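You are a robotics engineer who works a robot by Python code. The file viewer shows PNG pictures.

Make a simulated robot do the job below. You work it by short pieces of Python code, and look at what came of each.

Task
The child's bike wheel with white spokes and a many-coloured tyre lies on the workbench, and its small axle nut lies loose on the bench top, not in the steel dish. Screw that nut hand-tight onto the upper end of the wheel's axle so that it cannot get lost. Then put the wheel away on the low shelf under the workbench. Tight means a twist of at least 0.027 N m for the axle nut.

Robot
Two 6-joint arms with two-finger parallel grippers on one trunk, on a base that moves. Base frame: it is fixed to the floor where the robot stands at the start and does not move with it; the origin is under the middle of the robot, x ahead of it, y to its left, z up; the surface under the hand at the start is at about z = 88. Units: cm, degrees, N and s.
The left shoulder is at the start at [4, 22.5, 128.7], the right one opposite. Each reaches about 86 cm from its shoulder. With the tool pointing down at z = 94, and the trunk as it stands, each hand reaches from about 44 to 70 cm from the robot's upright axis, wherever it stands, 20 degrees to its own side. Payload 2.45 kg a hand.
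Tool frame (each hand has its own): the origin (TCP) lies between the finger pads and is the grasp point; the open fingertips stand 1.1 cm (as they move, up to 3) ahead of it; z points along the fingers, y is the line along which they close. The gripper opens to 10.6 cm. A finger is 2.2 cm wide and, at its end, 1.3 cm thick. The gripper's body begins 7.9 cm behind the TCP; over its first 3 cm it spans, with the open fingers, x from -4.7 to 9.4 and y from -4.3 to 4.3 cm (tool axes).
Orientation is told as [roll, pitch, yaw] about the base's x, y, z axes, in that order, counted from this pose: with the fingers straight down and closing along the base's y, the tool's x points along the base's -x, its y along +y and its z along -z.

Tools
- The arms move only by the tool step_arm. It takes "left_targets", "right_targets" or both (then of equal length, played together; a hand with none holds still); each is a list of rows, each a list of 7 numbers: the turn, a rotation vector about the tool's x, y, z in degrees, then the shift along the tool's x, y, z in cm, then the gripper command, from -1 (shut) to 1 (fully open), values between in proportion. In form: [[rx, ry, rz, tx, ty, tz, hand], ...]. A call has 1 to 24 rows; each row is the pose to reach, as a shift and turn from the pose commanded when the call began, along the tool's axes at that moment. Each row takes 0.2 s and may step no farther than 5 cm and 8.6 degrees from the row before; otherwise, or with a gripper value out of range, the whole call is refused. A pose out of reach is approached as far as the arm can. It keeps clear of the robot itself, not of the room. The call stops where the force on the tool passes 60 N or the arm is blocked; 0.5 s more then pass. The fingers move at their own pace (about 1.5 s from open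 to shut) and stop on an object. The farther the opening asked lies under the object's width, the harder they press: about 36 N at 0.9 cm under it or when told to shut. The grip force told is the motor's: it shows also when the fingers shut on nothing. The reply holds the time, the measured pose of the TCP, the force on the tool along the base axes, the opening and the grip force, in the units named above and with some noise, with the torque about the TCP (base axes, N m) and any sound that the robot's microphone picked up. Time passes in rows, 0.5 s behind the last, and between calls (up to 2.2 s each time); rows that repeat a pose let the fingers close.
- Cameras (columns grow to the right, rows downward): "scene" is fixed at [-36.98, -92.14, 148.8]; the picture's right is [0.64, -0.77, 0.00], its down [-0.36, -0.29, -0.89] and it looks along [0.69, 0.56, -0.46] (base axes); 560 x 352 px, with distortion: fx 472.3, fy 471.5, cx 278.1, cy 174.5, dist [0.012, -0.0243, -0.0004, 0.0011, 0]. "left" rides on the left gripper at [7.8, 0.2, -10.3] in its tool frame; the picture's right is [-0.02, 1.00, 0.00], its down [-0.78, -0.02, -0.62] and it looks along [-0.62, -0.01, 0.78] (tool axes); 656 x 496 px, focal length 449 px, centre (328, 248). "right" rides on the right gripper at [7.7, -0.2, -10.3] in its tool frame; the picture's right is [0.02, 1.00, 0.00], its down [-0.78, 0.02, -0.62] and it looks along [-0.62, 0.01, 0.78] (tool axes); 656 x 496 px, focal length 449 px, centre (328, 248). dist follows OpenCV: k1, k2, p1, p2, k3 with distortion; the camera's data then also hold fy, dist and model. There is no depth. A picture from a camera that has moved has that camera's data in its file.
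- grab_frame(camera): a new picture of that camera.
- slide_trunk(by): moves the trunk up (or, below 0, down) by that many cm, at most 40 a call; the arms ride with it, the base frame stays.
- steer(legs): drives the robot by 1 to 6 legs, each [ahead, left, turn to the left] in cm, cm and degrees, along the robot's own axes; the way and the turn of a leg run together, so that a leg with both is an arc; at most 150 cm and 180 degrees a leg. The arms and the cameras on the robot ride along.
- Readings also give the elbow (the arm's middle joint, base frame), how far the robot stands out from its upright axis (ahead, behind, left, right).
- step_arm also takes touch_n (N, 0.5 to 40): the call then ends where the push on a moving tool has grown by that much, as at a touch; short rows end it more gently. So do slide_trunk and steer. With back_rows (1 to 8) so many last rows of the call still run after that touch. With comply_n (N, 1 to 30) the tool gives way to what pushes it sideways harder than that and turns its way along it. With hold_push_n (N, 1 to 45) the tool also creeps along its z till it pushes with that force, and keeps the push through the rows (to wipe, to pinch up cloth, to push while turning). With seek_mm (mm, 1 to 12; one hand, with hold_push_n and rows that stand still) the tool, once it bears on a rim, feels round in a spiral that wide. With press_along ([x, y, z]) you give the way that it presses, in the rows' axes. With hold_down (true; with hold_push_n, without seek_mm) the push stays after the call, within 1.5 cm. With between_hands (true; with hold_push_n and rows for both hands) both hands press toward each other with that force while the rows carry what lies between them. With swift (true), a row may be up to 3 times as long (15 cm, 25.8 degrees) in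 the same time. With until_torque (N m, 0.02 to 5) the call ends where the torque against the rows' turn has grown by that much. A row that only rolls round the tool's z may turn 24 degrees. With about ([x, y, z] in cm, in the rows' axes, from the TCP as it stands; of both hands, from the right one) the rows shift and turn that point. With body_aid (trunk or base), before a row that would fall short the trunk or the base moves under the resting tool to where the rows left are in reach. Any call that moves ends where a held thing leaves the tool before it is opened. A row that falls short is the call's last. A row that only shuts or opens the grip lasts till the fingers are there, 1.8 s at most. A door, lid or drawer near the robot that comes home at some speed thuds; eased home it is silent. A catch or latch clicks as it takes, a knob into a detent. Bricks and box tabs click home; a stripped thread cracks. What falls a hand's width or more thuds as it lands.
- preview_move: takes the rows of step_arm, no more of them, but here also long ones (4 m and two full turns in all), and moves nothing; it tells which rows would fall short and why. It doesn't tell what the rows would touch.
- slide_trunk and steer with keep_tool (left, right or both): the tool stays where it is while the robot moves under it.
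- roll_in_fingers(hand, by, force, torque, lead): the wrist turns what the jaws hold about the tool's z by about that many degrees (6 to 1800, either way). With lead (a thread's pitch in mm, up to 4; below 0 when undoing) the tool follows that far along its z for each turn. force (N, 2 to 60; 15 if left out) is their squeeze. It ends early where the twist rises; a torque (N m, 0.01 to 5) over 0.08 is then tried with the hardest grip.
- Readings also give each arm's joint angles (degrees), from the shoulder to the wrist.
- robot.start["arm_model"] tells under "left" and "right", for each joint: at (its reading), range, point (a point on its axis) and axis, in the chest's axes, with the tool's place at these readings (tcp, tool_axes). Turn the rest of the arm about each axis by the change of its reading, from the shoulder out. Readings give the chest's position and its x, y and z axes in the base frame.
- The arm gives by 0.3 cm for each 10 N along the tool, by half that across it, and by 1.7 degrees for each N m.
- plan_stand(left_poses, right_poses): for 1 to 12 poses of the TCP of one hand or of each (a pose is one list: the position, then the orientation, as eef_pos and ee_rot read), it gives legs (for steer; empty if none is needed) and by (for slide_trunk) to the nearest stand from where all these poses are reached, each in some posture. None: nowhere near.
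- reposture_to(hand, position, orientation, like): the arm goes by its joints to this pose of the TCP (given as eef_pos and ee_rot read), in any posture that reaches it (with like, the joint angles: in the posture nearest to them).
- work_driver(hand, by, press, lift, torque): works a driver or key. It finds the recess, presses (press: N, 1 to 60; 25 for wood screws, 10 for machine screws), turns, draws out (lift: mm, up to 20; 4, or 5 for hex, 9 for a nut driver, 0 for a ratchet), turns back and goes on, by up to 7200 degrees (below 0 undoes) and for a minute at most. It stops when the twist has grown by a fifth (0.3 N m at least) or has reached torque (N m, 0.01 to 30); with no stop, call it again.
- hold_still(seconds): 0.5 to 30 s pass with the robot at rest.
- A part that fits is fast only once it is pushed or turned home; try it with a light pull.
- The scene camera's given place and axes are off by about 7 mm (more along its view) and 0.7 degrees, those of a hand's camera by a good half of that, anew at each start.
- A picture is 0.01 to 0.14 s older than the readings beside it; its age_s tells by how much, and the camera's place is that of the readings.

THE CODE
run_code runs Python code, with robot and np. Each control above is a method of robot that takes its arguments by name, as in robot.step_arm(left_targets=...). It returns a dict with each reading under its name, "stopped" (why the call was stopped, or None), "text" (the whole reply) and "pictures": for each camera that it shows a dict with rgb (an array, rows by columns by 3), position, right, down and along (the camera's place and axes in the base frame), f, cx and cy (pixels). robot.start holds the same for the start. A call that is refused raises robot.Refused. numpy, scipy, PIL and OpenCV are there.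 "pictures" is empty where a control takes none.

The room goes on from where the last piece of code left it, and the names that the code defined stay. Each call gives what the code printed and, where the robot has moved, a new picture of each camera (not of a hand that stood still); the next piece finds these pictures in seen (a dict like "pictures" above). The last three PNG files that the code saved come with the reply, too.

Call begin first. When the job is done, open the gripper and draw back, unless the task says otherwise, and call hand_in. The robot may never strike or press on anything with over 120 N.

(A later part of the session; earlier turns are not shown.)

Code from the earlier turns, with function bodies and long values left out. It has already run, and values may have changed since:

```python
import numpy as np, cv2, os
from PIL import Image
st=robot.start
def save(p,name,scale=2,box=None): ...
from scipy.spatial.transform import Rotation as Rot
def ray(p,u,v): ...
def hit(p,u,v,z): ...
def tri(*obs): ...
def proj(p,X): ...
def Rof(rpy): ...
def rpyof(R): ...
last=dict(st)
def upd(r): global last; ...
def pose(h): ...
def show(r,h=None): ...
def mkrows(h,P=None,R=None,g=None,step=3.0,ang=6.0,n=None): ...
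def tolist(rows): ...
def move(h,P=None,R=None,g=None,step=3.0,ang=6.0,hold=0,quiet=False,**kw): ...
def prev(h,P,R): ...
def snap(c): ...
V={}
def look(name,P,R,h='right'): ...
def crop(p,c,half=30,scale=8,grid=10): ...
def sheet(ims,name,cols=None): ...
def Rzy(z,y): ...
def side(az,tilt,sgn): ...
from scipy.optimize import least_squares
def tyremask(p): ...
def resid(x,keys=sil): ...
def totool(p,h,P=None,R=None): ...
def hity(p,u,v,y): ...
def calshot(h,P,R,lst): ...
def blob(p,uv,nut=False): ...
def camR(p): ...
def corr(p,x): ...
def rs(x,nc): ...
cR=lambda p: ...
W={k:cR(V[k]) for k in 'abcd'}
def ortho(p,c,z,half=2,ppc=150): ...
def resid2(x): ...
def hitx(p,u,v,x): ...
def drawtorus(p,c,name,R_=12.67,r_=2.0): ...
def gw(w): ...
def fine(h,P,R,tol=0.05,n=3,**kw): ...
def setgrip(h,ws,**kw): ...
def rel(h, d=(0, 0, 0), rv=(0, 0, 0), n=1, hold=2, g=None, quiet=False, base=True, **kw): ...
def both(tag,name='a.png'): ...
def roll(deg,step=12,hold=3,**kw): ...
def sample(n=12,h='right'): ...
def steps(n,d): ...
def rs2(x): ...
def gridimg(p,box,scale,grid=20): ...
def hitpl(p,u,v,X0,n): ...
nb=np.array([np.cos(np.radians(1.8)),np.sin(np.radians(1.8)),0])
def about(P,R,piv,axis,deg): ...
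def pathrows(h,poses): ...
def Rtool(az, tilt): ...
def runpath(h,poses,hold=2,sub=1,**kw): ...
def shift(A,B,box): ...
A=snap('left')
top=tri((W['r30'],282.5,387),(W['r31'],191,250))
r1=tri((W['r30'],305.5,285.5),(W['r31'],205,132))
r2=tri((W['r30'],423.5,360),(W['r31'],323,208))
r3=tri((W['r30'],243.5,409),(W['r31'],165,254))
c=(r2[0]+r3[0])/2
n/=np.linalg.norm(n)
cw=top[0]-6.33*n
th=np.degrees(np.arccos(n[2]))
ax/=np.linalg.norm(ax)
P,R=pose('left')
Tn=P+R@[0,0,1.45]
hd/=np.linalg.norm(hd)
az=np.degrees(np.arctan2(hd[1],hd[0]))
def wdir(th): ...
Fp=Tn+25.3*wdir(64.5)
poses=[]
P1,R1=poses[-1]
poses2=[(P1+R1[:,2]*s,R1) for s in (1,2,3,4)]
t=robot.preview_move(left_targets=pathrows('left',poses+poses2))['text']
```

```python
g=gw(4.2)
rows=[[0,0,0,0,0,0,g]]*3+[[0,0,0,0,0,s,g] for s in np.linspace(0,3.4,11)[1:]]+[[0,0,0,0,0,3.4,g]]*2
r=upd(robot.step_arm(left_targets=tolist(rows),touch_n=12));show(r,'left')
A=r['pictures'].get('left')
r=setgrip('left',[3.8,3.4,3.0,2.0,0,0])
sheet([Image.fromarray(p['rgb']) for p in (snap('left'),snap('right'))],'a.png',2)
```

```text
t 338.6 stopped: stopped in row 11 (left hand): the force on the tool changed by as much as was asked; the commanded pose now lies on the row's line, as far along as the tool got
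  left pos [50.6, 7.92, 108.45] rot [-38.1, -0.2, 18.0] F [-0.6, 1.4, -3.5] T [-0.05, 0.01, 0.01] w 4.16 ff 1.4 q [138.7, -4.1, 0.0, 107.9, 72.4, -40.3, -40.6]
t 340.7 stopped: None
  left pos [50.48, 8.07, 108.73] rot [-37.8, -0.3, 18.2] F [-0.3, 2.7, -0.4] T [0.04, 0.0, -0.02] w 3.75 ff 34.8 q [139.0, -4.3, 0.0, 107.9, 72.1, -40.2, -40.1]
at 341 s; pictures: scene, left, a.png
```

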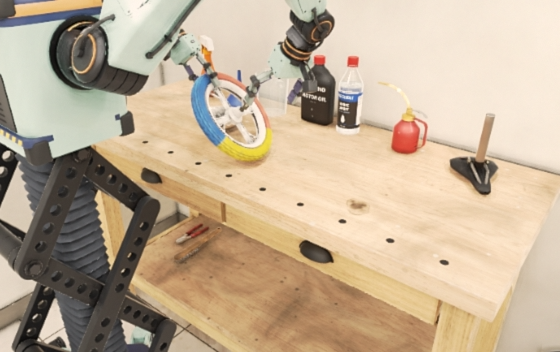

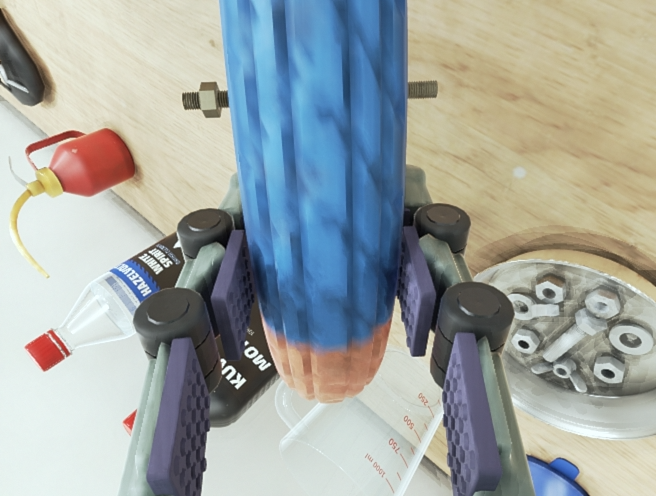

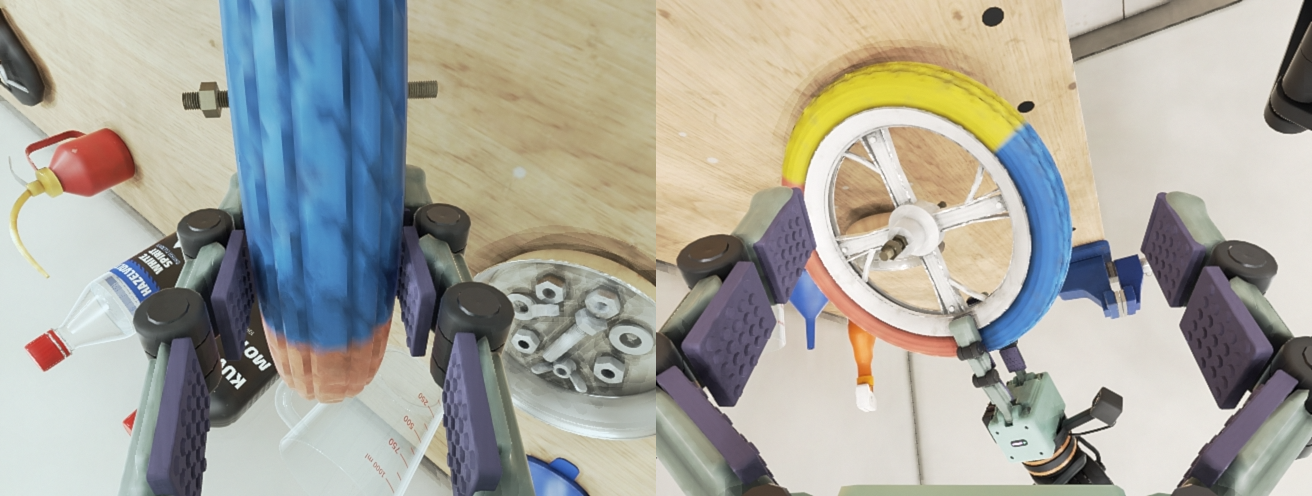

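```python
ims=[]
for i in range(3):
    r=rel('left',[0,0.5,1.4],n=4,hold=3);print(r['left_mean force']);ims.append(snap('left'))
sheet([Image.fromarray(p['rgb']) for p in ims+[snap('right')]],'a.png',2)
```

```text
t 342.5 stopped: None
  left pos [50.66, 8.48, 109.99] rot [-37.9, 0.0, 18.3] F [-1.0, -0.2, -5.7] T [0.23, 0.09, -0.02] w 3.88 ff 34.6 q [140.9, -3.2, 0.0, 108.1, 69.0, -40.6, -37.2]
[0.3, -0.57, -7.02]
t 344.0 stopped: None
  left pos [50.53, 9.09, 111.39] rot [-37.8, -0.1, 18.2] F [-0.2, 0.6, -7.3] T [0.52, 0.16, -0.01] w 3.88 ff 35.1 q [142.8, -1.9, 0.0, 108.3, 65.8, -41.0, -34.7]
[-0.09, -0.09, -7.8]
t 345.5 stopped: None
  left pos [50.72, 9.52, 112.71] rot [-37.8, -0.1, 18.3] F [1.0, -0.6, -7.8] T [0.54, 0.17, -0.01] w 3.93 ff 34.7 q [144.6, -0.8, 0.0, 108.2, 62.6, -41.6, -31.8]
[-0.36, 0.02, -7.79]
at 346 s; pictures: scene, left, a.png
```

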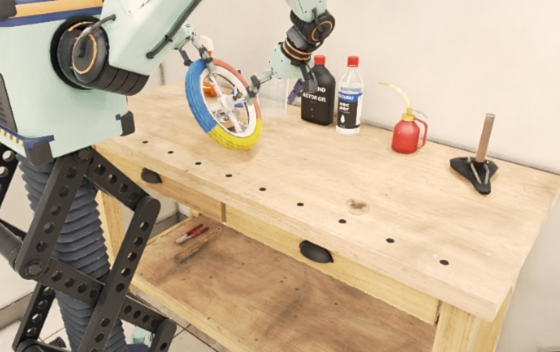

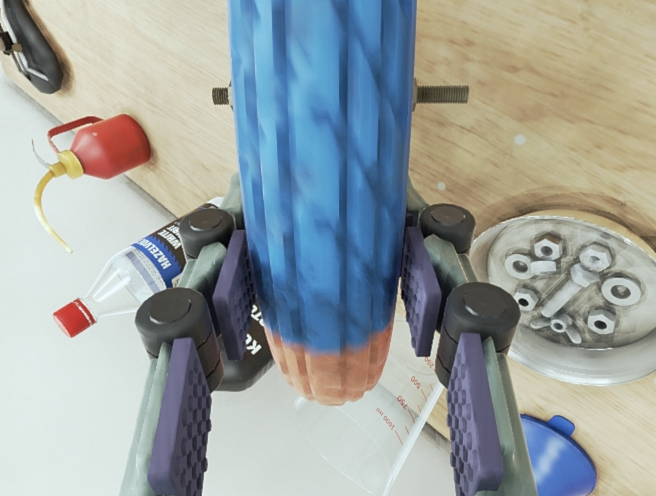

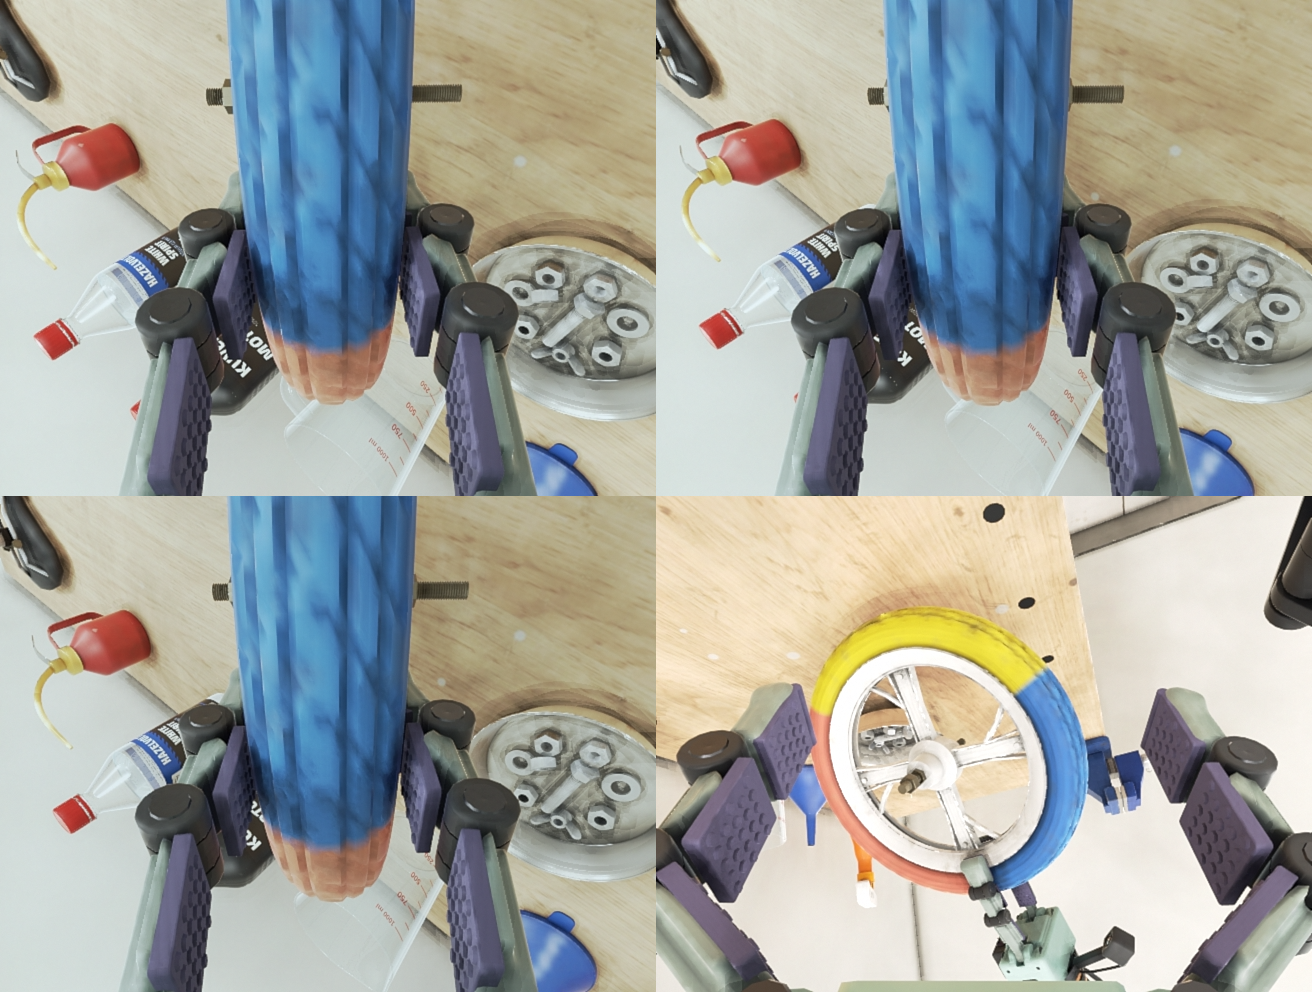

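```python
move('right',[42,-34,112],[0,0,30],hold=1)
A=snap('left')
P,R=pose('left')
r=move('left',[50,13,118],Rtool(-60,55),step=1,ang=2,hold=3);print(r['left_mean force'])
r=move('left',[48,17,119],Rtool(-45,55),step=1.5,ang=4,hold=3);print(r['left_mean force'])
B=snap('left')
print(shift(A,B,(412,70,480,120)),shift(A,B,(270,200,390,380)))
sheet([Image.fromarray(p['rgb']) for p in (A,B)],'a.png',2)
```

```text
t 348.1 stopped: None
  right pos [41.87, -34.09, 112.02] rot [-0.1, -0.2, 29.8] F [-0.3, -0.6, 0.4] T [0.03, -0.05, 0.0] w 10.6 ff 0.1 q [157.5, 31.5, 0.0, 114.2, -40.8, -47.6, -12.9]
t 350.2 stopped: None
  left pos [49.9, 13.03, 117.87] rot [-35.5, 0.1, 29.9] F [-0.5, 0.1, -8.5] T [0.47, 0.23, 0.01] w 3.93 ff 33.8 q [155.4, 3.6, 0.0, 113.2, 51.8, -36.0, -13.4]
[-0.3, 0.74, -7.85]
t 351.9 stopped: None
  left pos [47.96, 16.94, 118.88] rot [-34.6, 0.0, 45.2] F [0.7, -1.1, -7.9] T [0.38, 0.36, -0.01] w 3.93 ff 34.3 q [162.9, 10.0, 0.0, 122.2, 44.7, -23.3, 1.2]
[-0.47, 0.56, -7.95]
[0.05 0.14] [0.04 0.05]
at 352 s; pictures: scene, right, left, a.png
```

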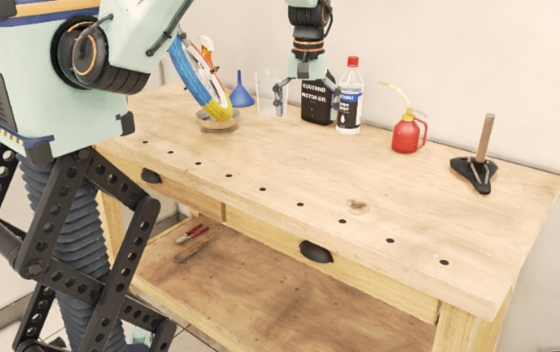

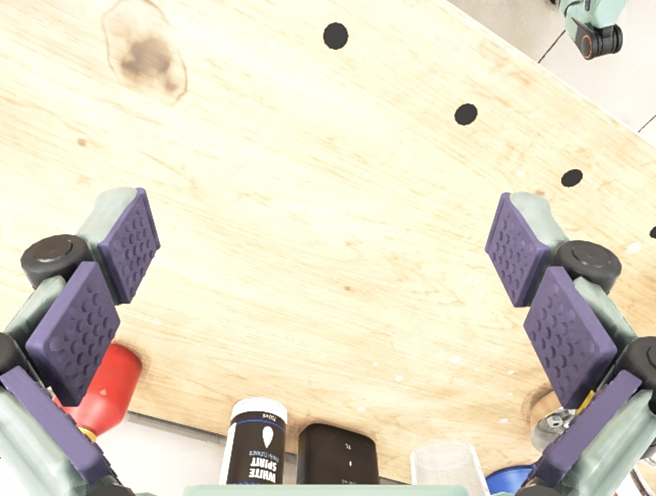

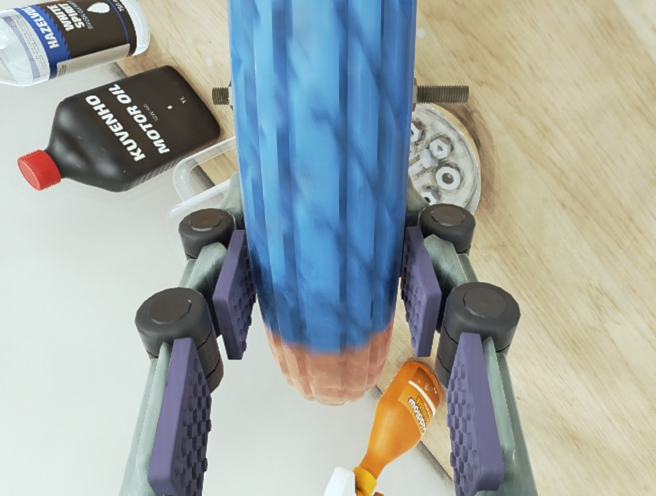

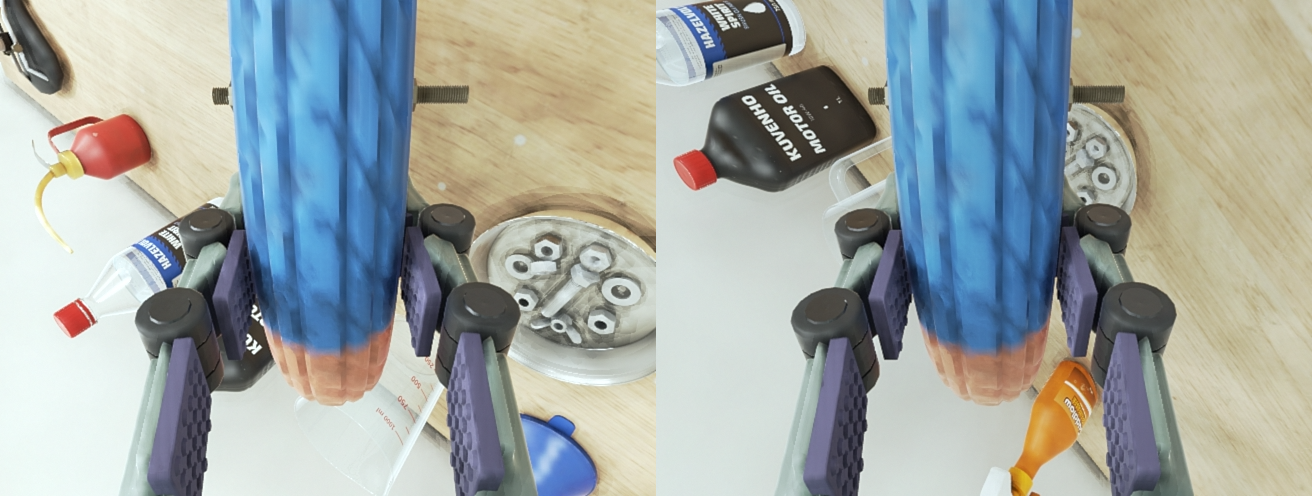

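```python
REF=snap('left')
def chk():
    B=snap('left');print('  slip px: axle',shift(REF,B,(425,80,475,108)),'tyre',shift(REF,B,(270,200,390,380)),'w',last['left_width'],'base',last['robot x, y, heading'],'trunk',last['trunk travel left (down, up)'],'out',last['stands out']);return B
r=upd(robot.steer(legs=[[-12,0,0]]));show(r);chk();
```

```text
t 355.0 stopped: None
  left pos [36.47, 16.63, 118.89] rot [-34.5, 0.0, 44.8] F [-0.2, -0.8, -7.8] T [0.37, 0.34, -0.01] w 3.93 ff 34.5 q [163.1, 10.1, 0.0, 122.3, 44.6, -23.3, 1.3]
  right pos [30.29, -34.53, 111.87] rot [-0.1, -0.1, 29.6] F [-0.3, -0.1, -0.1] T [0.02, 0.03, 0.0] w 10.6 ff 0.1 q [157.5, 31.5, 0.0, 114.3, -40.9, -47.5, -12.8]
  slip px: axle [0.21 0.06] tyre [ 0.04 -0.07] w 3.93 base [-11.58, 0.04, -0.4] trunk [-40.0, 10.6] out [51.7, 33.8, 39.0, 46.9]
at 355 s; pictures: scene, right, left
```

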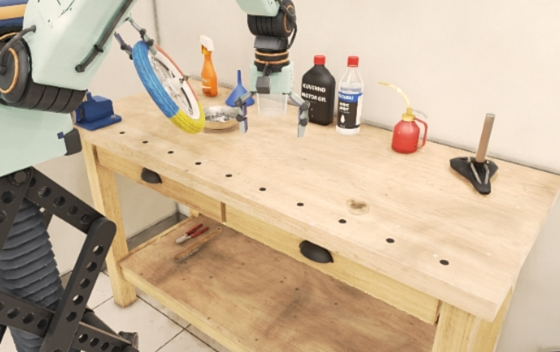

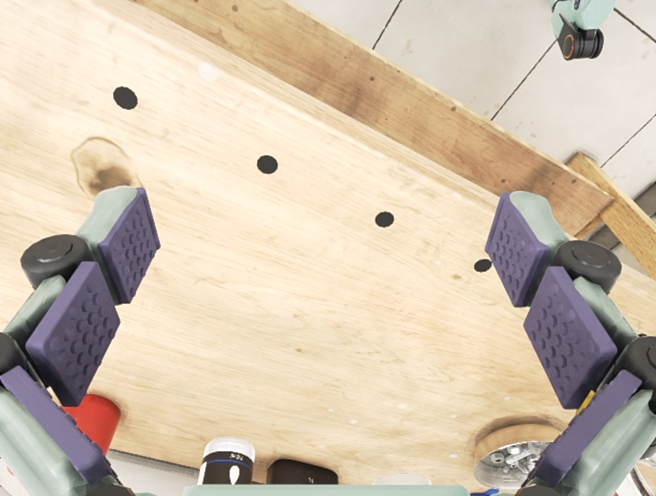

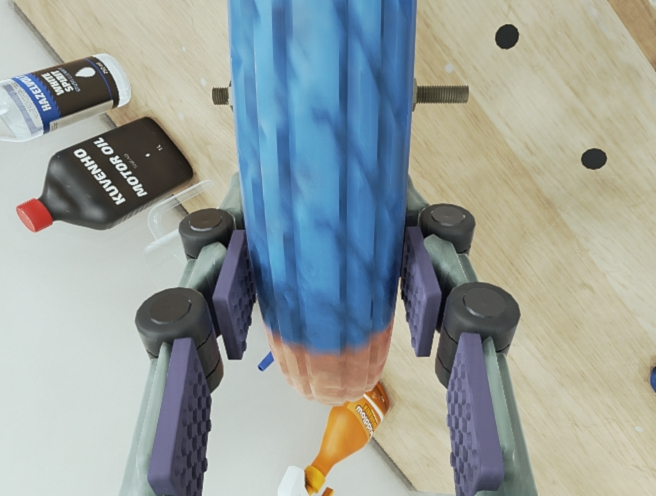

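```python
print('pink box',hit(cR(V['back1']),637,160,0),'red thing',hit(cR(V['back1']),625,312,0))
V['s0']=snap('right')
r=upd(robot.steer(legs=[[-43,-20,2]]));show(r);chk();
b=last['robot x, y, heading']
move('right',[b[0]+42,b[1]-30,108],[0,0,0],hold=2)
V['s1']=snap('right');save(V['s1'],'a.png',2);save(snap('scene'),'b.png',3)
```

```text
pink box [ -40.69 -117.06    0.  ] red thing [-110.48 -118.5     0.  ]
t 362.1 stopped: None
  left pos [-7.36, -1.1, 118.77] rot [-34.6, 0.0, 47.5] F [0.0, 1.0, -7.9] T [0.36, 0.37, 0.01] w 3.93 ff 34.4 q [163.0, 10.1, 0.0, 122.4, 44.9, -23.2, 1.0]
  right pos [-11.3, -52.43, 111.95] rot [-0.2, -0.1, 32.2] F [0.4, 0.5, 0.0] T [0.0, 0.01, 0.02] w 10.6 ff 0.1 q [157.6, 31.5, 0.0, 114.3, -40.9, -47.5, -12.8]
  slip px: axle [-0.1  -0.05] tyre [ 0.07 -0.15] w 3.93 base [-54.42, -20.21, 2.6] trunk [-40.0, 10.6] out [51.6, 33.4, 38.9, 46.6]
t 364.2 stopped: None
  right pos [-12.36, -50.27, 107.96] rot [0.0, 0.0, -0.1] F [-0.2, -0.2, 0.7] T [0.0, 0.01, -0.02] w 10.6 ff 0.1 q [152.4, 27.7, 0.0, 118.4, -41.1, -38.5, 23.1]
at 364 s; pictures: scene, right, left, a.png, b.png
```

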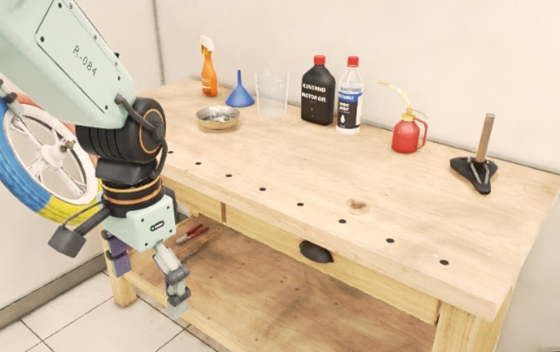

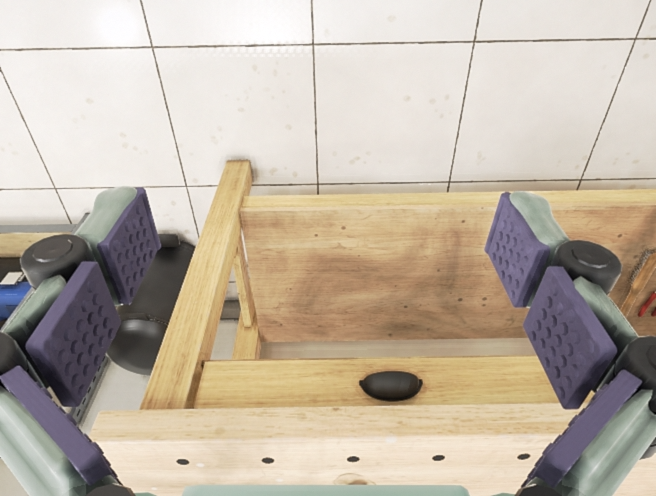

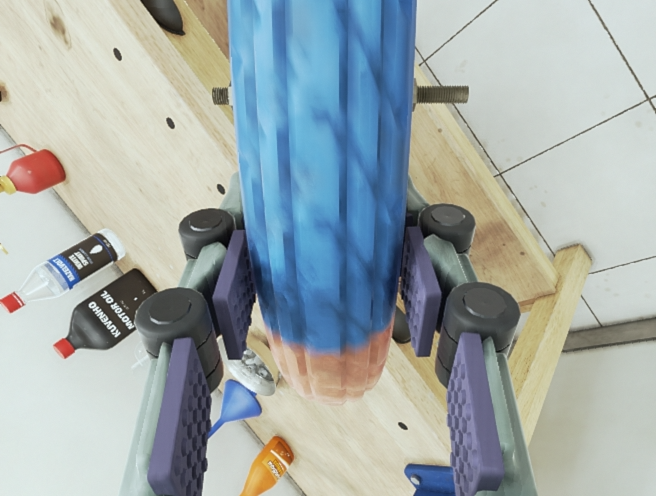

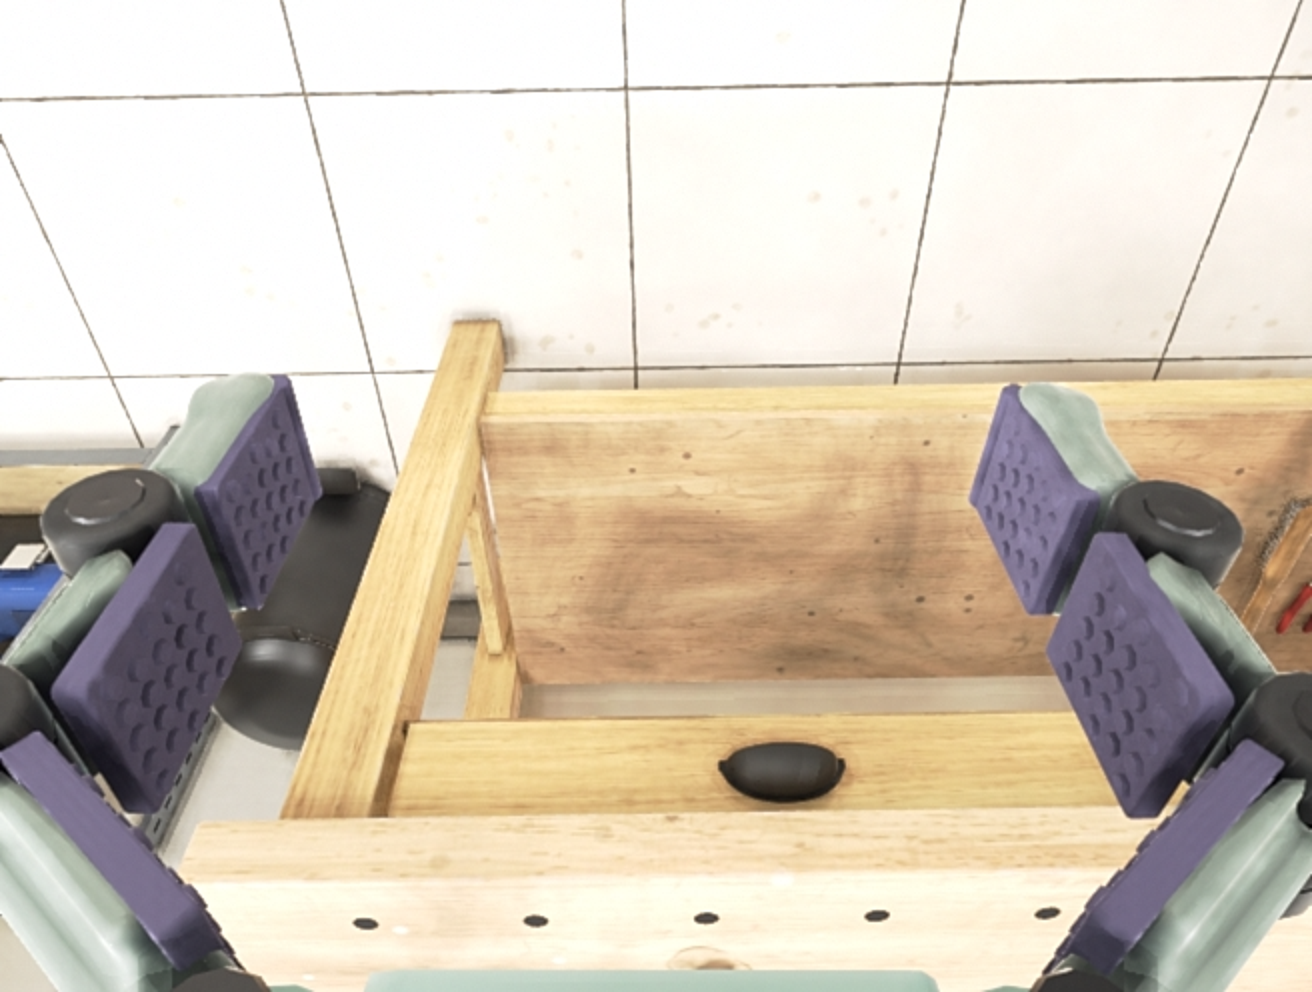

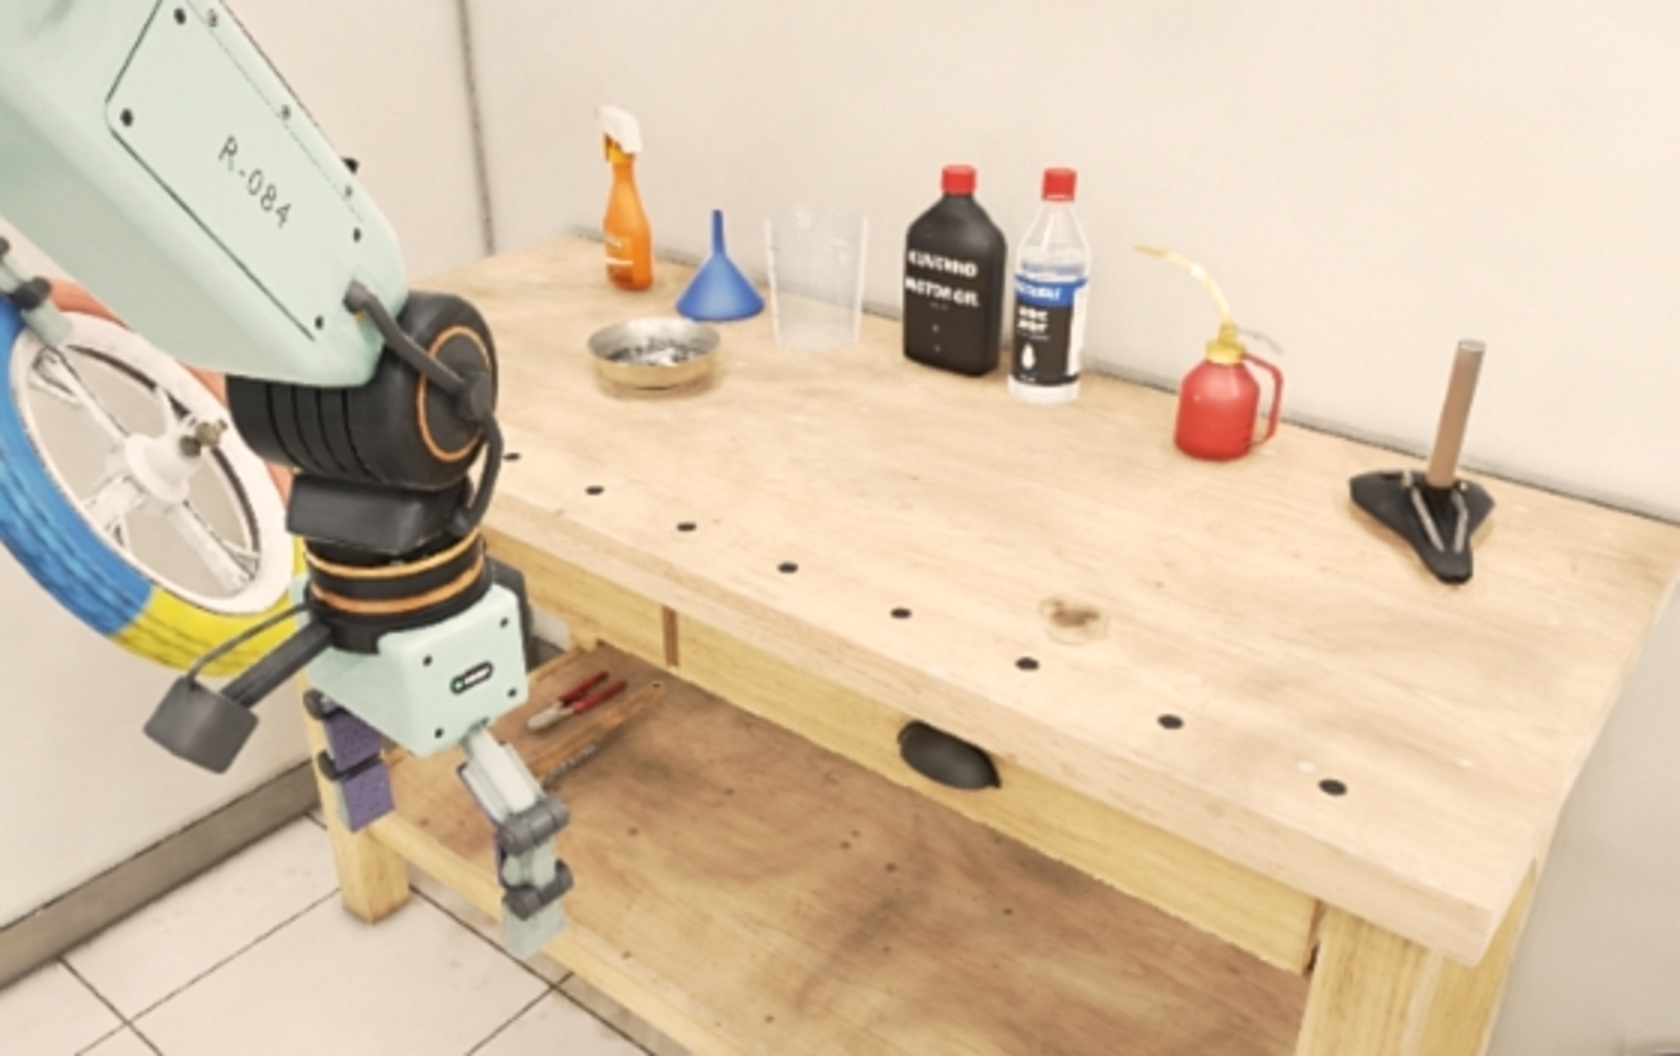

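```python
r=upd(robot.slide_trunk(by=-20));show(r);chk()
r=upd(robot.slide_trunk(by=-20));show(r);chk()
upd(robot.hold_still(seconds=0.6))
V['s2']=snap('right');save(V['s2'],'a.png',2)
```

```text
t 367.3 stopped: None
  left pos [-7.56, -1.2, 98.95] rot [-34.7, -0.1, 47.6] F [-0.4, -0.6, -7.7] T [0.35, 0.4, -0.03] w 3.93 ff 34.4 q [163.0, 9.9, 0.0, 122.5, 45.3, -23.2, 0.7]
  right pos [-12.41, -50.24, 88.21] rot [0.0, -0.1, 0.0] F [-0.3, 0.1, 0.2] T [0.03, -0.04, -0.02] w 10.6 ff 0.1 q [152.4, 27.8, 0.0, 118.3, -41.1, -38.6, 23.0]
  slip px: axle [0.04 0.11] tyre [ 0.06 -0.1 ] w 3.93 base [-54.43, -20.22, 2.6] trunk [-20.0, 30.6] out [51.4, 33.4, 38.9, 44.6]
t 370.5 stopped: None
  left pos [-7.5, -1.12, 78.99] rot [-34.6, 0.0, 47.5] F [-0.6, 0.1, -8.6] T [0.36, 0.39, -0.05] w 3.93 ff 34.3 q [162.8, 10.0, 0.0, 122.5, 45.6, -23.0, 0.3]
  right pos [-12.42, -50.45, 68.12] rot [0.0, -0.1, 0.0] F [0.1, -0.3, 0.6] T [-0.02, 0.01, 0.0] w 10.6 ff 0.1 q [152.3, 27.9, 0.0, 118.3, -41.4, -38.5, 23.2]
  slip px: axle [0.09 0.26] tyre [ 0.02 -0.17] w 3.93 base [-54.43, -20.22, 2.6] trunk [0.0, 50.5] out [51.5, 33.4, 38.9, 44.7]
at 371 s; pictures: scene, right, left, a.png
```

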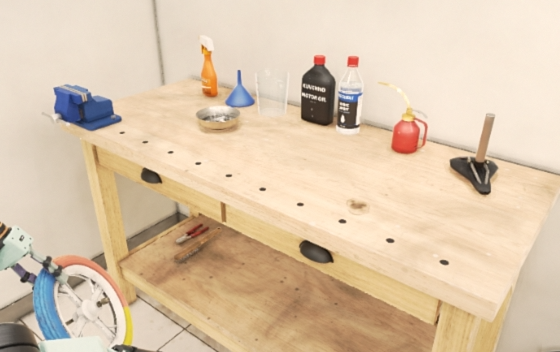

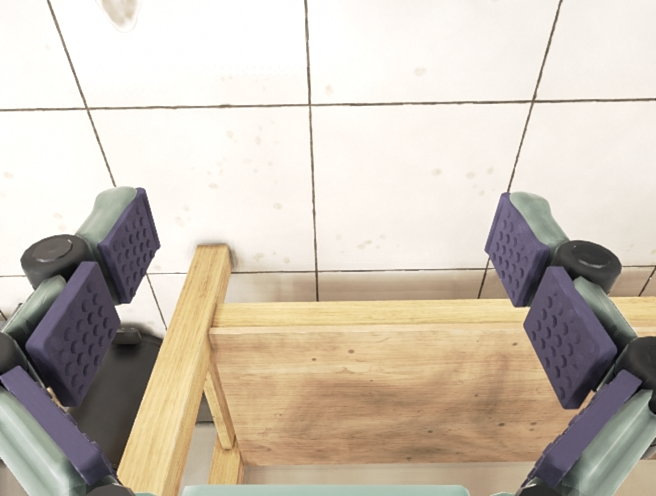

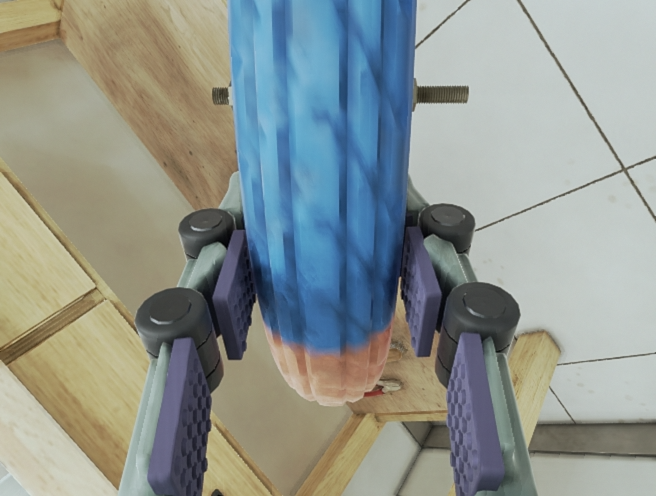

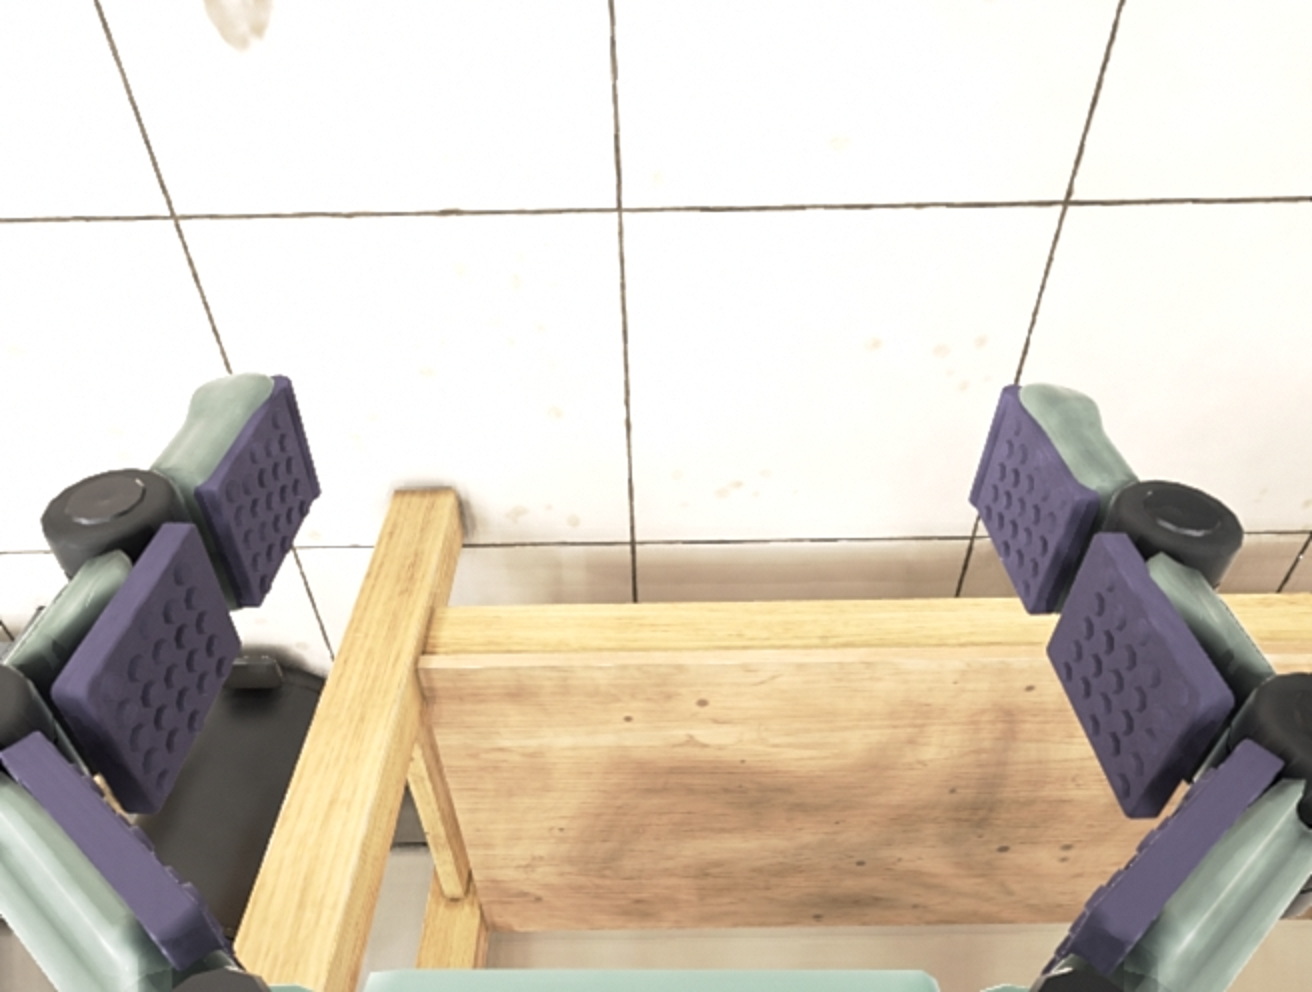

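```python
s1,s2=cR(V['s1']),cR(V['s2'])
h=lambda u,v:(u/2-.25,v/2-.25)
for a,b_ in [((687,455),(702,702)),((632,470),(628,718)),((926,442),(1029,688)),((920,599),(1003,848)),((969,597),(1066,848)),((811,612),(860,862))]:
    print(tri((s1,*h(*a)),(s2,*h(*b_))))
print('leg foot',tri((s1,*h(500,321)),(s2,*h(453,488))),hit(s1,*h(500,321),0))
print('front corner',tri((s1,*h(482,423)),(s2,*h(420,668))))
print('back',tri((s1,*h(522,684)),(s2,*h(488,931))))
print('holes check',[hit(s1,*h(*p),88) for p in((366,923),(536,920),(706,918),(876,915))])
print('apron',hitpl(s1,*h(800,715),np.array([40.5,-45,0]),nb),'handle',hitpl(s1,*h(785,743),np.array([38,-45,0]),nb))
for z in (21,23,25): print(z,'front',hit(s1,*h(1200,416),z),hit(s2,*h(1040,655),z),'brush',hit(s1,*h(1255,560),z),hit(s1,*h(1295,500),z),hit(s1,*h(1240,620),z),'back',hit(s2,*h(1050,925),z))
```

```text
(array([ 47.55, -44.35,  24.65]), [0.03, 0.03])
(array([ 50.08, -51.41,  24.62]), [0.09, 0.09])
(array([ 45.12, -13.76,  24.67]), [0.01, 0.01])
(array([73.87, -8.53, 24.19]), [0.07, 0.07])
(array([72.95, -1.63, 24.67]), [0.02, 0.02])
(array([ 76.48, -24.55,  24.48]), [0.05, 0.05])
leg foot (array([ 41.5 , -71.17,   0.04]), [0.08, 0.08]) [ 41.55 -71.09   0.  ]
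front corner (array([ 42.82, -70.27,  24.79]), [0.05, 0.05])
back (array([ 93.52, -69.05,  24.38]), [0.09, 0.09])
holes check [array([ 42.54, -69.43,  88.  ]), array([ 42.12, -57.49,  88.  ]), array([ 41.84, -45.55,  88.  ]), array([ 41.41, -33.62,  88.  ])]
apron [ 40.25 -36.91  71.65] handle [ 37.81 -38.99  76.23]
21 front [43.1  22.81 21.  ] [ 44.64 -11.59  21.  ] brush [68.47 41.25 21.  ] [57.   41.93 21.  ] [81.28 44.48 21.  ] back [98.55  5.43 21.  ]
23 front [41.8  21.31 23.  ] [ 42.38 -12.93  23.  ] brush [66.65 39.38 23.  ] [55.42 40.04 23.  ] [79.19 42.54 23.  ] back [94.43  3.5  23.  ]
25 front [40.5  19.81 25.  ] [ 40.13 -14.28  25.  ] brush [64.83 37.5  25.  ] [53.83 38.15 25.  ] [77.11 40.6  25.  ] back [90.32  1.57 25.  ]
at 371 s; pictures: none, as the robot has not moved
```

```python
AM=st['arm_model']
def fk(hn,q):
    m=AM[hn];Rr=np.eye(3);t=np.zeros(3);pts=[]
    for j in range(7):
        p=np.array(m['point'][j]);a=np.array(m['axis'][j]);pts.append(Rr@p+t)
        if np.linalg.norm(a)<.5: continue
        Q=Rot.from_rotvec(np.radians(q[j]-m['at'][j])*a/np.linalg.norm(a)).as_matrix()
        t=Rr@(p-Q@p)+t;Rr=Rr@Q
    return Rr@np.array(m['tcp'])+t,Rr@np.array(m['tool_axes']).T,pts
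def chest(b,z=88.8): return np.array([b[0],b[1],z]),Rot.from_euler('z',b[2],degrees=True).as_matrix()
def ik(hn,P,R,b,q0,z=88.8):
    c,Rc=chest(b,z);Pl=Rc.T@(P-c);Rl=Rc.T@R;idx=[0,1,3,4,5,6];rg=np.array(AM[hn]['range'])[idx]
    def f(x):
        q=np.zeros(7);q[idx]=x;p,r_,_=fk(hn,q);return np.concatenate([p-Pl,Rot.from_matrix(r_@Rl.T).as_rotvec()*30,(x-np.array(q0)[idx])*1e-3])
    s=least_squares(f,np.clip(np.array(q0)[idx],rg[:,0]+.1,rg[:,1]-.1),bounds=(rg[:,0],rg[:,1]))
    q=np.zeros(7);q[idx]=s.x;pts=fk(hn,q)[2]
    return q,np.linalg.norm(s.fun[:6]),c+Rc@pts[3],c+Rc@pts[5]
b=last['robot x, y, heading'];q=last['left_joint angles'];p_,r_,pts=fk('left',q);c,Rc=chest(b);print(c+Rc@p_,last['left_eef_pos'],c+Rc@pts[3],last['left_elbow'],last['chest position'])
def clear(E,Wr):
    out=1e9
    for s in np.linspace(0,1,21):
        X=E+(Wr-E)*s;xe=X[0]+X[1]*0.0315
        for cx,cz in((34.4,88),(34.4,83.4),(36,75),(39,71.6)):
            out=min(out,np.hypot(xe-cx,X[2]-cz))
    return out
SAG=4.5
def wpose(Fc,az,th,sag=SAG):  # Fc: centre of the tyre at its low edge; th: wheel's tilt
    a=np.radians(az);t=np.radians(th);d=np.array([np.cos(a)*np.cos(t),np.sin(a)*np.cos(t),-np.sin(t)])
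    Rt=Rtool(az,th-sag);return np.array(Fc)-25.3*d+Rt[:,2]*0.65,Rt
for az in(-20,-30):
  Fc=np.array([60,0,26.6])+12*np.array([np.cos(np.radians(az)),np.sin(np.radians(az)),0])
  for bx,by in((-20,-20),(-16,-20),(-12,-20),(-16,-10),(-12,-10)):
    q=[110,0,0,90,110,-30,-70];print(az,bx,by)
    for th in(45,38,30,19):
        P,R=wpose(Fc,az,th);q,err,E,Wr=ik('left',P,R,[bx,by,2],q);print('   ',th,np.round(q),round(err,1),E,Wr,round(clear(E,Wr),1))
```

```text
[-7.5  -1.14 78.76] [-7.52, -1.12, 78.97] [-39.42   8.65 118.5 ] [-39.64, 8.54, 118.84] [-54.66, -20.28, 89.01]
-20 -20 -20
    45 [ 69.   3.   0.  16.  72. -20.   3.] 0.0 [12.47  5.14 74.56] [39.41  7.49 58.16] 11.2
    38 [ 70.   4.   0.  26. 115. -24. -41.] 0.0 [12.44  5.88 74.65] [36.05  8.72 53.79] 15.1
    30 [ 56.   5.   0.  11. 123. -30. -46.] 0.2 [ 8.34  6.29 68.3 ] [32.7   9.84 48.44] 21.8
    19 [ 50.   5.   0.  11. 141. -41. -63.] 3.2 [ 5.76  6.45 65.52] [27.63 10.15 42.97] 27.9
-20 -16 -20
    45 [ 84.   3.   0.  49. 121. -22. -50.] 0.0 [19.05  5.53 82.28] [39.42  7.49 58.16] 8.1
    38 [ 79.   5.   0.  51. 136. -33. -65.] 0.0 [18.4   6.32 79.93] [36.04  8.72 53.79] 11.6
    30 [ 71.   6.   0.  45. 141. -44. -71.] 0.0 [16.61  6.9  75.3 ] [32.83  9.89 48.31] 16.3
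    19 [ 47.   6.   0.  11. 142. -46. -64.] 0.8 [ 8.53  6.79 64.44] [29.19 10.82 40.83] 27.4
-20 -12 -20
    45 [ 89.   4.   0.  64. 136. -29. -68.] 0.0 [23.51  5.88 85.45] [39.42  7.49 58.16] 5.4
    38 [ 84.   5.   0.  65. 143. -40. -76.] 0.0 [22.96  6.77 82.53] [36.04  8.72 53.79] 8.5
    30 [ 75.   7.   0.  60. 146. -52. -79.] 0.0 [21.54  7.39 77.75] [32.83  9.89 48.31] 12.3
    19 [ 57.   7.   0.  37. 147. -60. -76.] 0.0 [16.39  7.38 68.59] [29.65 11.05 40.1 ] 20.3
-20 -16 -10
    45 [ 84.  -7.   0.  49. 141. -17. -63.] 0.0 [19.04  9.67 82.25] [39.42  7.49 58.16] 8.1
    38 [ 80.  -6.   0.  52. 153. -30. -76.] 0.0 [18.58 10.37 80.12] [36.04  8.72 53.79] 11.4
    30 [ 72.  -4.   0.  47. 156. -41. -81.] 0.0 [17.06 11.17 75.7 ] [32.83  9.89 48.31] 15.8
    19 [ 46.  -3.   0.  11. 151. -42. -75.] 0.3 [ 8.67 11.81 64.23] [29.47 11.02 40.4 ] 27.4
-20 -12 -10
    45 [ 89.  -8.   0.  64. 155. -26. -77.] 0.0 [23.49  9.22 85.43] [39.42  7.49 58.16] 5.4
    38 [ 84.  -7.   0.  66. 160. -38. -83.] 0.0 [23.15 10.06 82.65] [36.04  8.72 53.79] 8.4
    30 [ 76.  -5.   0.  61. 160. -50. -86.] 0.0 [21.96 11.   77.99] [32.83  9.89 48.31] 11.8
    19 [ 58.  -3.   0.  41. 158. -59. -85.] 0.0 [17.31 11.91 69.22] [29.65 11.05 40.1 ] 19.1
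-30 -20 -20
    45 [ 67.   5.   0.  11.  68. -30.   1.] 1.6 [11.79  6.6  73.56] [39.5  10.44 58.79] 10.9
    38 [ 63.   7.   0.  11.  89. -32. -19.] 1.4 [10.38  7.51 71.39] [36.72 12.23 54.52] 15.4
    30 [ 58.   8.   0.  11. 108. -37. -38.] 2.3 [ 8.57  8.17 69.02] [33.16 13.54 49.86] 20.5
    19 [ 51.   9.   0.  11. 126. -46. -53.] 5.3 [ 6.16  8.46 66.34] [28.41 14.1  44.57] 26.5
-30 -16 -20
    45 [ 79.   6.   0.  38.  93. -29. -29.] 0.0 [18.22  7.25 79.76] [41.03 10.95 58.16] 8.2
    38 [ 74.   8.   0.  38. 110. -36. -47.] 0.0 [17.22  8.27 77.28] [37.92 12.75 53.79] 12.3
    30 [ 63.   9.   0.  26. 117. -44. -51.] 0.0 [14.14  8.89 71.47] [34.96 14.46 48.31] 18.3
    19 [ 49.  10.   0.  11. 127. -50. -55.] 2.9 [ 9.03  8.92 65.35] [30.18 15.   42.64] 25.9
-30 -12 -20
    45 [ 87.   7.   0.  57. 111. -31. -52.] 0.0 [23.06  7.85 84.  ] [41.03 10.95 58.16] 5.3
    38 [ 81.   9.   0.  56. 121. -41. -63.] 0.0 [22.26  8.98 81.01] [37.92 12.75 53.79] 8.7
    30 [ 72.  11.   0.  49. 126. -51. -67.] 0.0 [20.38  9.68 75.97] [34.96 14.46 48.31] 13.1
    19 [ 46.  11.   0.  11. 128. -55. -57.] 0.6 [11.75  9.38 64.35] [31.67 15.91 40.66] 25.2
-30 -16 -10
    45 [ 81.  -4.   0.  42. 106. -22. -37.] 0.0 [18.79 11.74 80.64] [41.03 10.95 58.16] 7.8
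    38 [ 77.  -2.   0.  44. 126. -31. -58.] 0.0 [18.17 12.78 78.5 ] [37.92 12.75 53.79] 11.4
    30 [ 68.   0.   0.  37. 132. -40. -65.] 0.0 [16.12 13.73 73.71] [34.96 14.46 48.31] 16.4
    19 [ 48.   1.   0.  11. 133. -45. -62.] 1.8 [ 9.38 14.21 64.9 ] [30.87 15.74 41.74] 25.9
-30 -12 -10
    45 [ 88.  -4.   0.  60. 129. -27. -61.] 0.0 [23.54 11.59 84.51] [41.03 10.95 58.16] 4.8
    38 [ 83.  -2.   0.  60. 137. -38. -72.] 0.0 [23.06 12.78 81.72] [37.92 12.75 53.79] 7.9
    30 [ 74.   0.   0.  54. 140. -49. -76.] 0.0 [21.6  13.88 76.97] [34.96 14.46 48.31] 11.8
    19 [ 53.   2.   0.  27. 139. -55. -71.] 0.0 [15.38 14.58 66.96] [32.02 16.15 40.1 ] 21.4
at 371 s; pictures: none, as the robot has not moved
```

```python
AZ=-20
FC=np.array([60.5,0,26.6])+12*np.array([np.cos(np.radians(AZ)),np.sin(np.radians(AZ)),0])
P,R=wpose(FC+[-38.4-3,0,4.5],AZ,48)
print(P,rpyof(R))
p0,R0_=pose('left');q=last['left_joint angles'];b=last['robot x, y, heading']
poses=[];rv=Rot.from_matrix(R0_.T@R).as_rotvec()
for s in np.linspace(0,1,21)[1:]:
    poses.append((p0+(P-p0)*s,R0_@Rot.from_rotvec(rv*s).as_matrix()))
    q,err,E,Wr=ik('left',*poses[-1],b,q)
    if round(s*20)%2==0: print(np.round(q),round(err,2))
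t=robot.preview_move(left_targets=pathrows('left',poses))['text'];print(t)
if t.startswith('every'):
    r=runpath('left',poses[:10],sub=2);chk()
    r=runpath('left',poses[10:],sub=2);chk()
def lookR(P,target):
    # right tool pose at P whose camera looks at target
    d=np.array(target,float)-(np.array(P,float)+[0,0,10]);yaw=np.degrees(np.arctan2(d[1],d[0]));el=np.degrees(np.arctan2(np.hypot(d[0],d[1]),-d[2]))
    return Rof([0,-(el-38+8),yaw])
PRh=np.array([b[0]+42,b[1]-28,52]);RRh=lookR(PRh+[38,0,0],[60,0,30]);print(rpyof(RRh))
prev('right',PRh,RRh)
```

```text
[14.91  1.52 49.45] [-46.5   0.   70. ]
[157.  10.   0. 120.  58. -20. -11.] 0.0
[150.   9.   0. 117.  73. -19. -25.] 0.0
[144.   8.   0. 114.  88. -19. -37.] 0.0
[137.   7.   0. 109.  99. -20. -47.] 0.0
[131.   6.   0. 104. 108. -21. -53.] 0.0
[124.   5.   0.  98. 115. -22. -57.] 0.0
[118.   5.   0.  92. 119. -23. -58.] 0.0
[111.   4.   0.  84. 122. -23. -58.] 0.0
[104.   3.   0.  75. 123. -23. -57.] 0.0
[ 97.   2.   0.  65. 123. -21. -53.] 0.0
every row is in reach
t 376.3 stopped: None
  left pos [3.74, 0.15, 64.15] rot [-40.3, -0.5, 58.8] F [-0.1, 0.3, -7.9] T [0.32, 0.48, 0.02] w 3.93 ff 34.6 q [130.2, 6.2, 0.0, 103.8, 108.1, -21.1, -53.1]
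  meanF [0.35, 0.04, -7.94]
  slip px: axle [0.63 0.08] tyre [-0.19 -0.05] w 3.93 base [-54.43, -20.22, 2.6] trunk [0.0, 50.5] out [63.1, 33.4, 38.9, 44.7]
t 380.8 stopped: None
  left pos [14.81, 1.42, 49.51] rot [-46.6, 0.1, 69.9] F [0.4, -0.1, -8.1] T [0.23, 0.67, 0.02] w 3.93 ff 34.1 q [96.5, 2.6, 0.0, 64.8, 123.0, -21.3, -52.8]
  meanF [0.8, 0.15, -8.06]
  slip px: axle [ 0.77 -0.26] tyre [-0.22  0.13] w 3.93 base [-54.44, -20.22, 2.6] trunk [0.0, 50.5] out [74.5, 33.4, 38.9, 44.7]
[  0.   -31.63  54.46]
every row is in reach
at 381 s; pictures: scene, left
```

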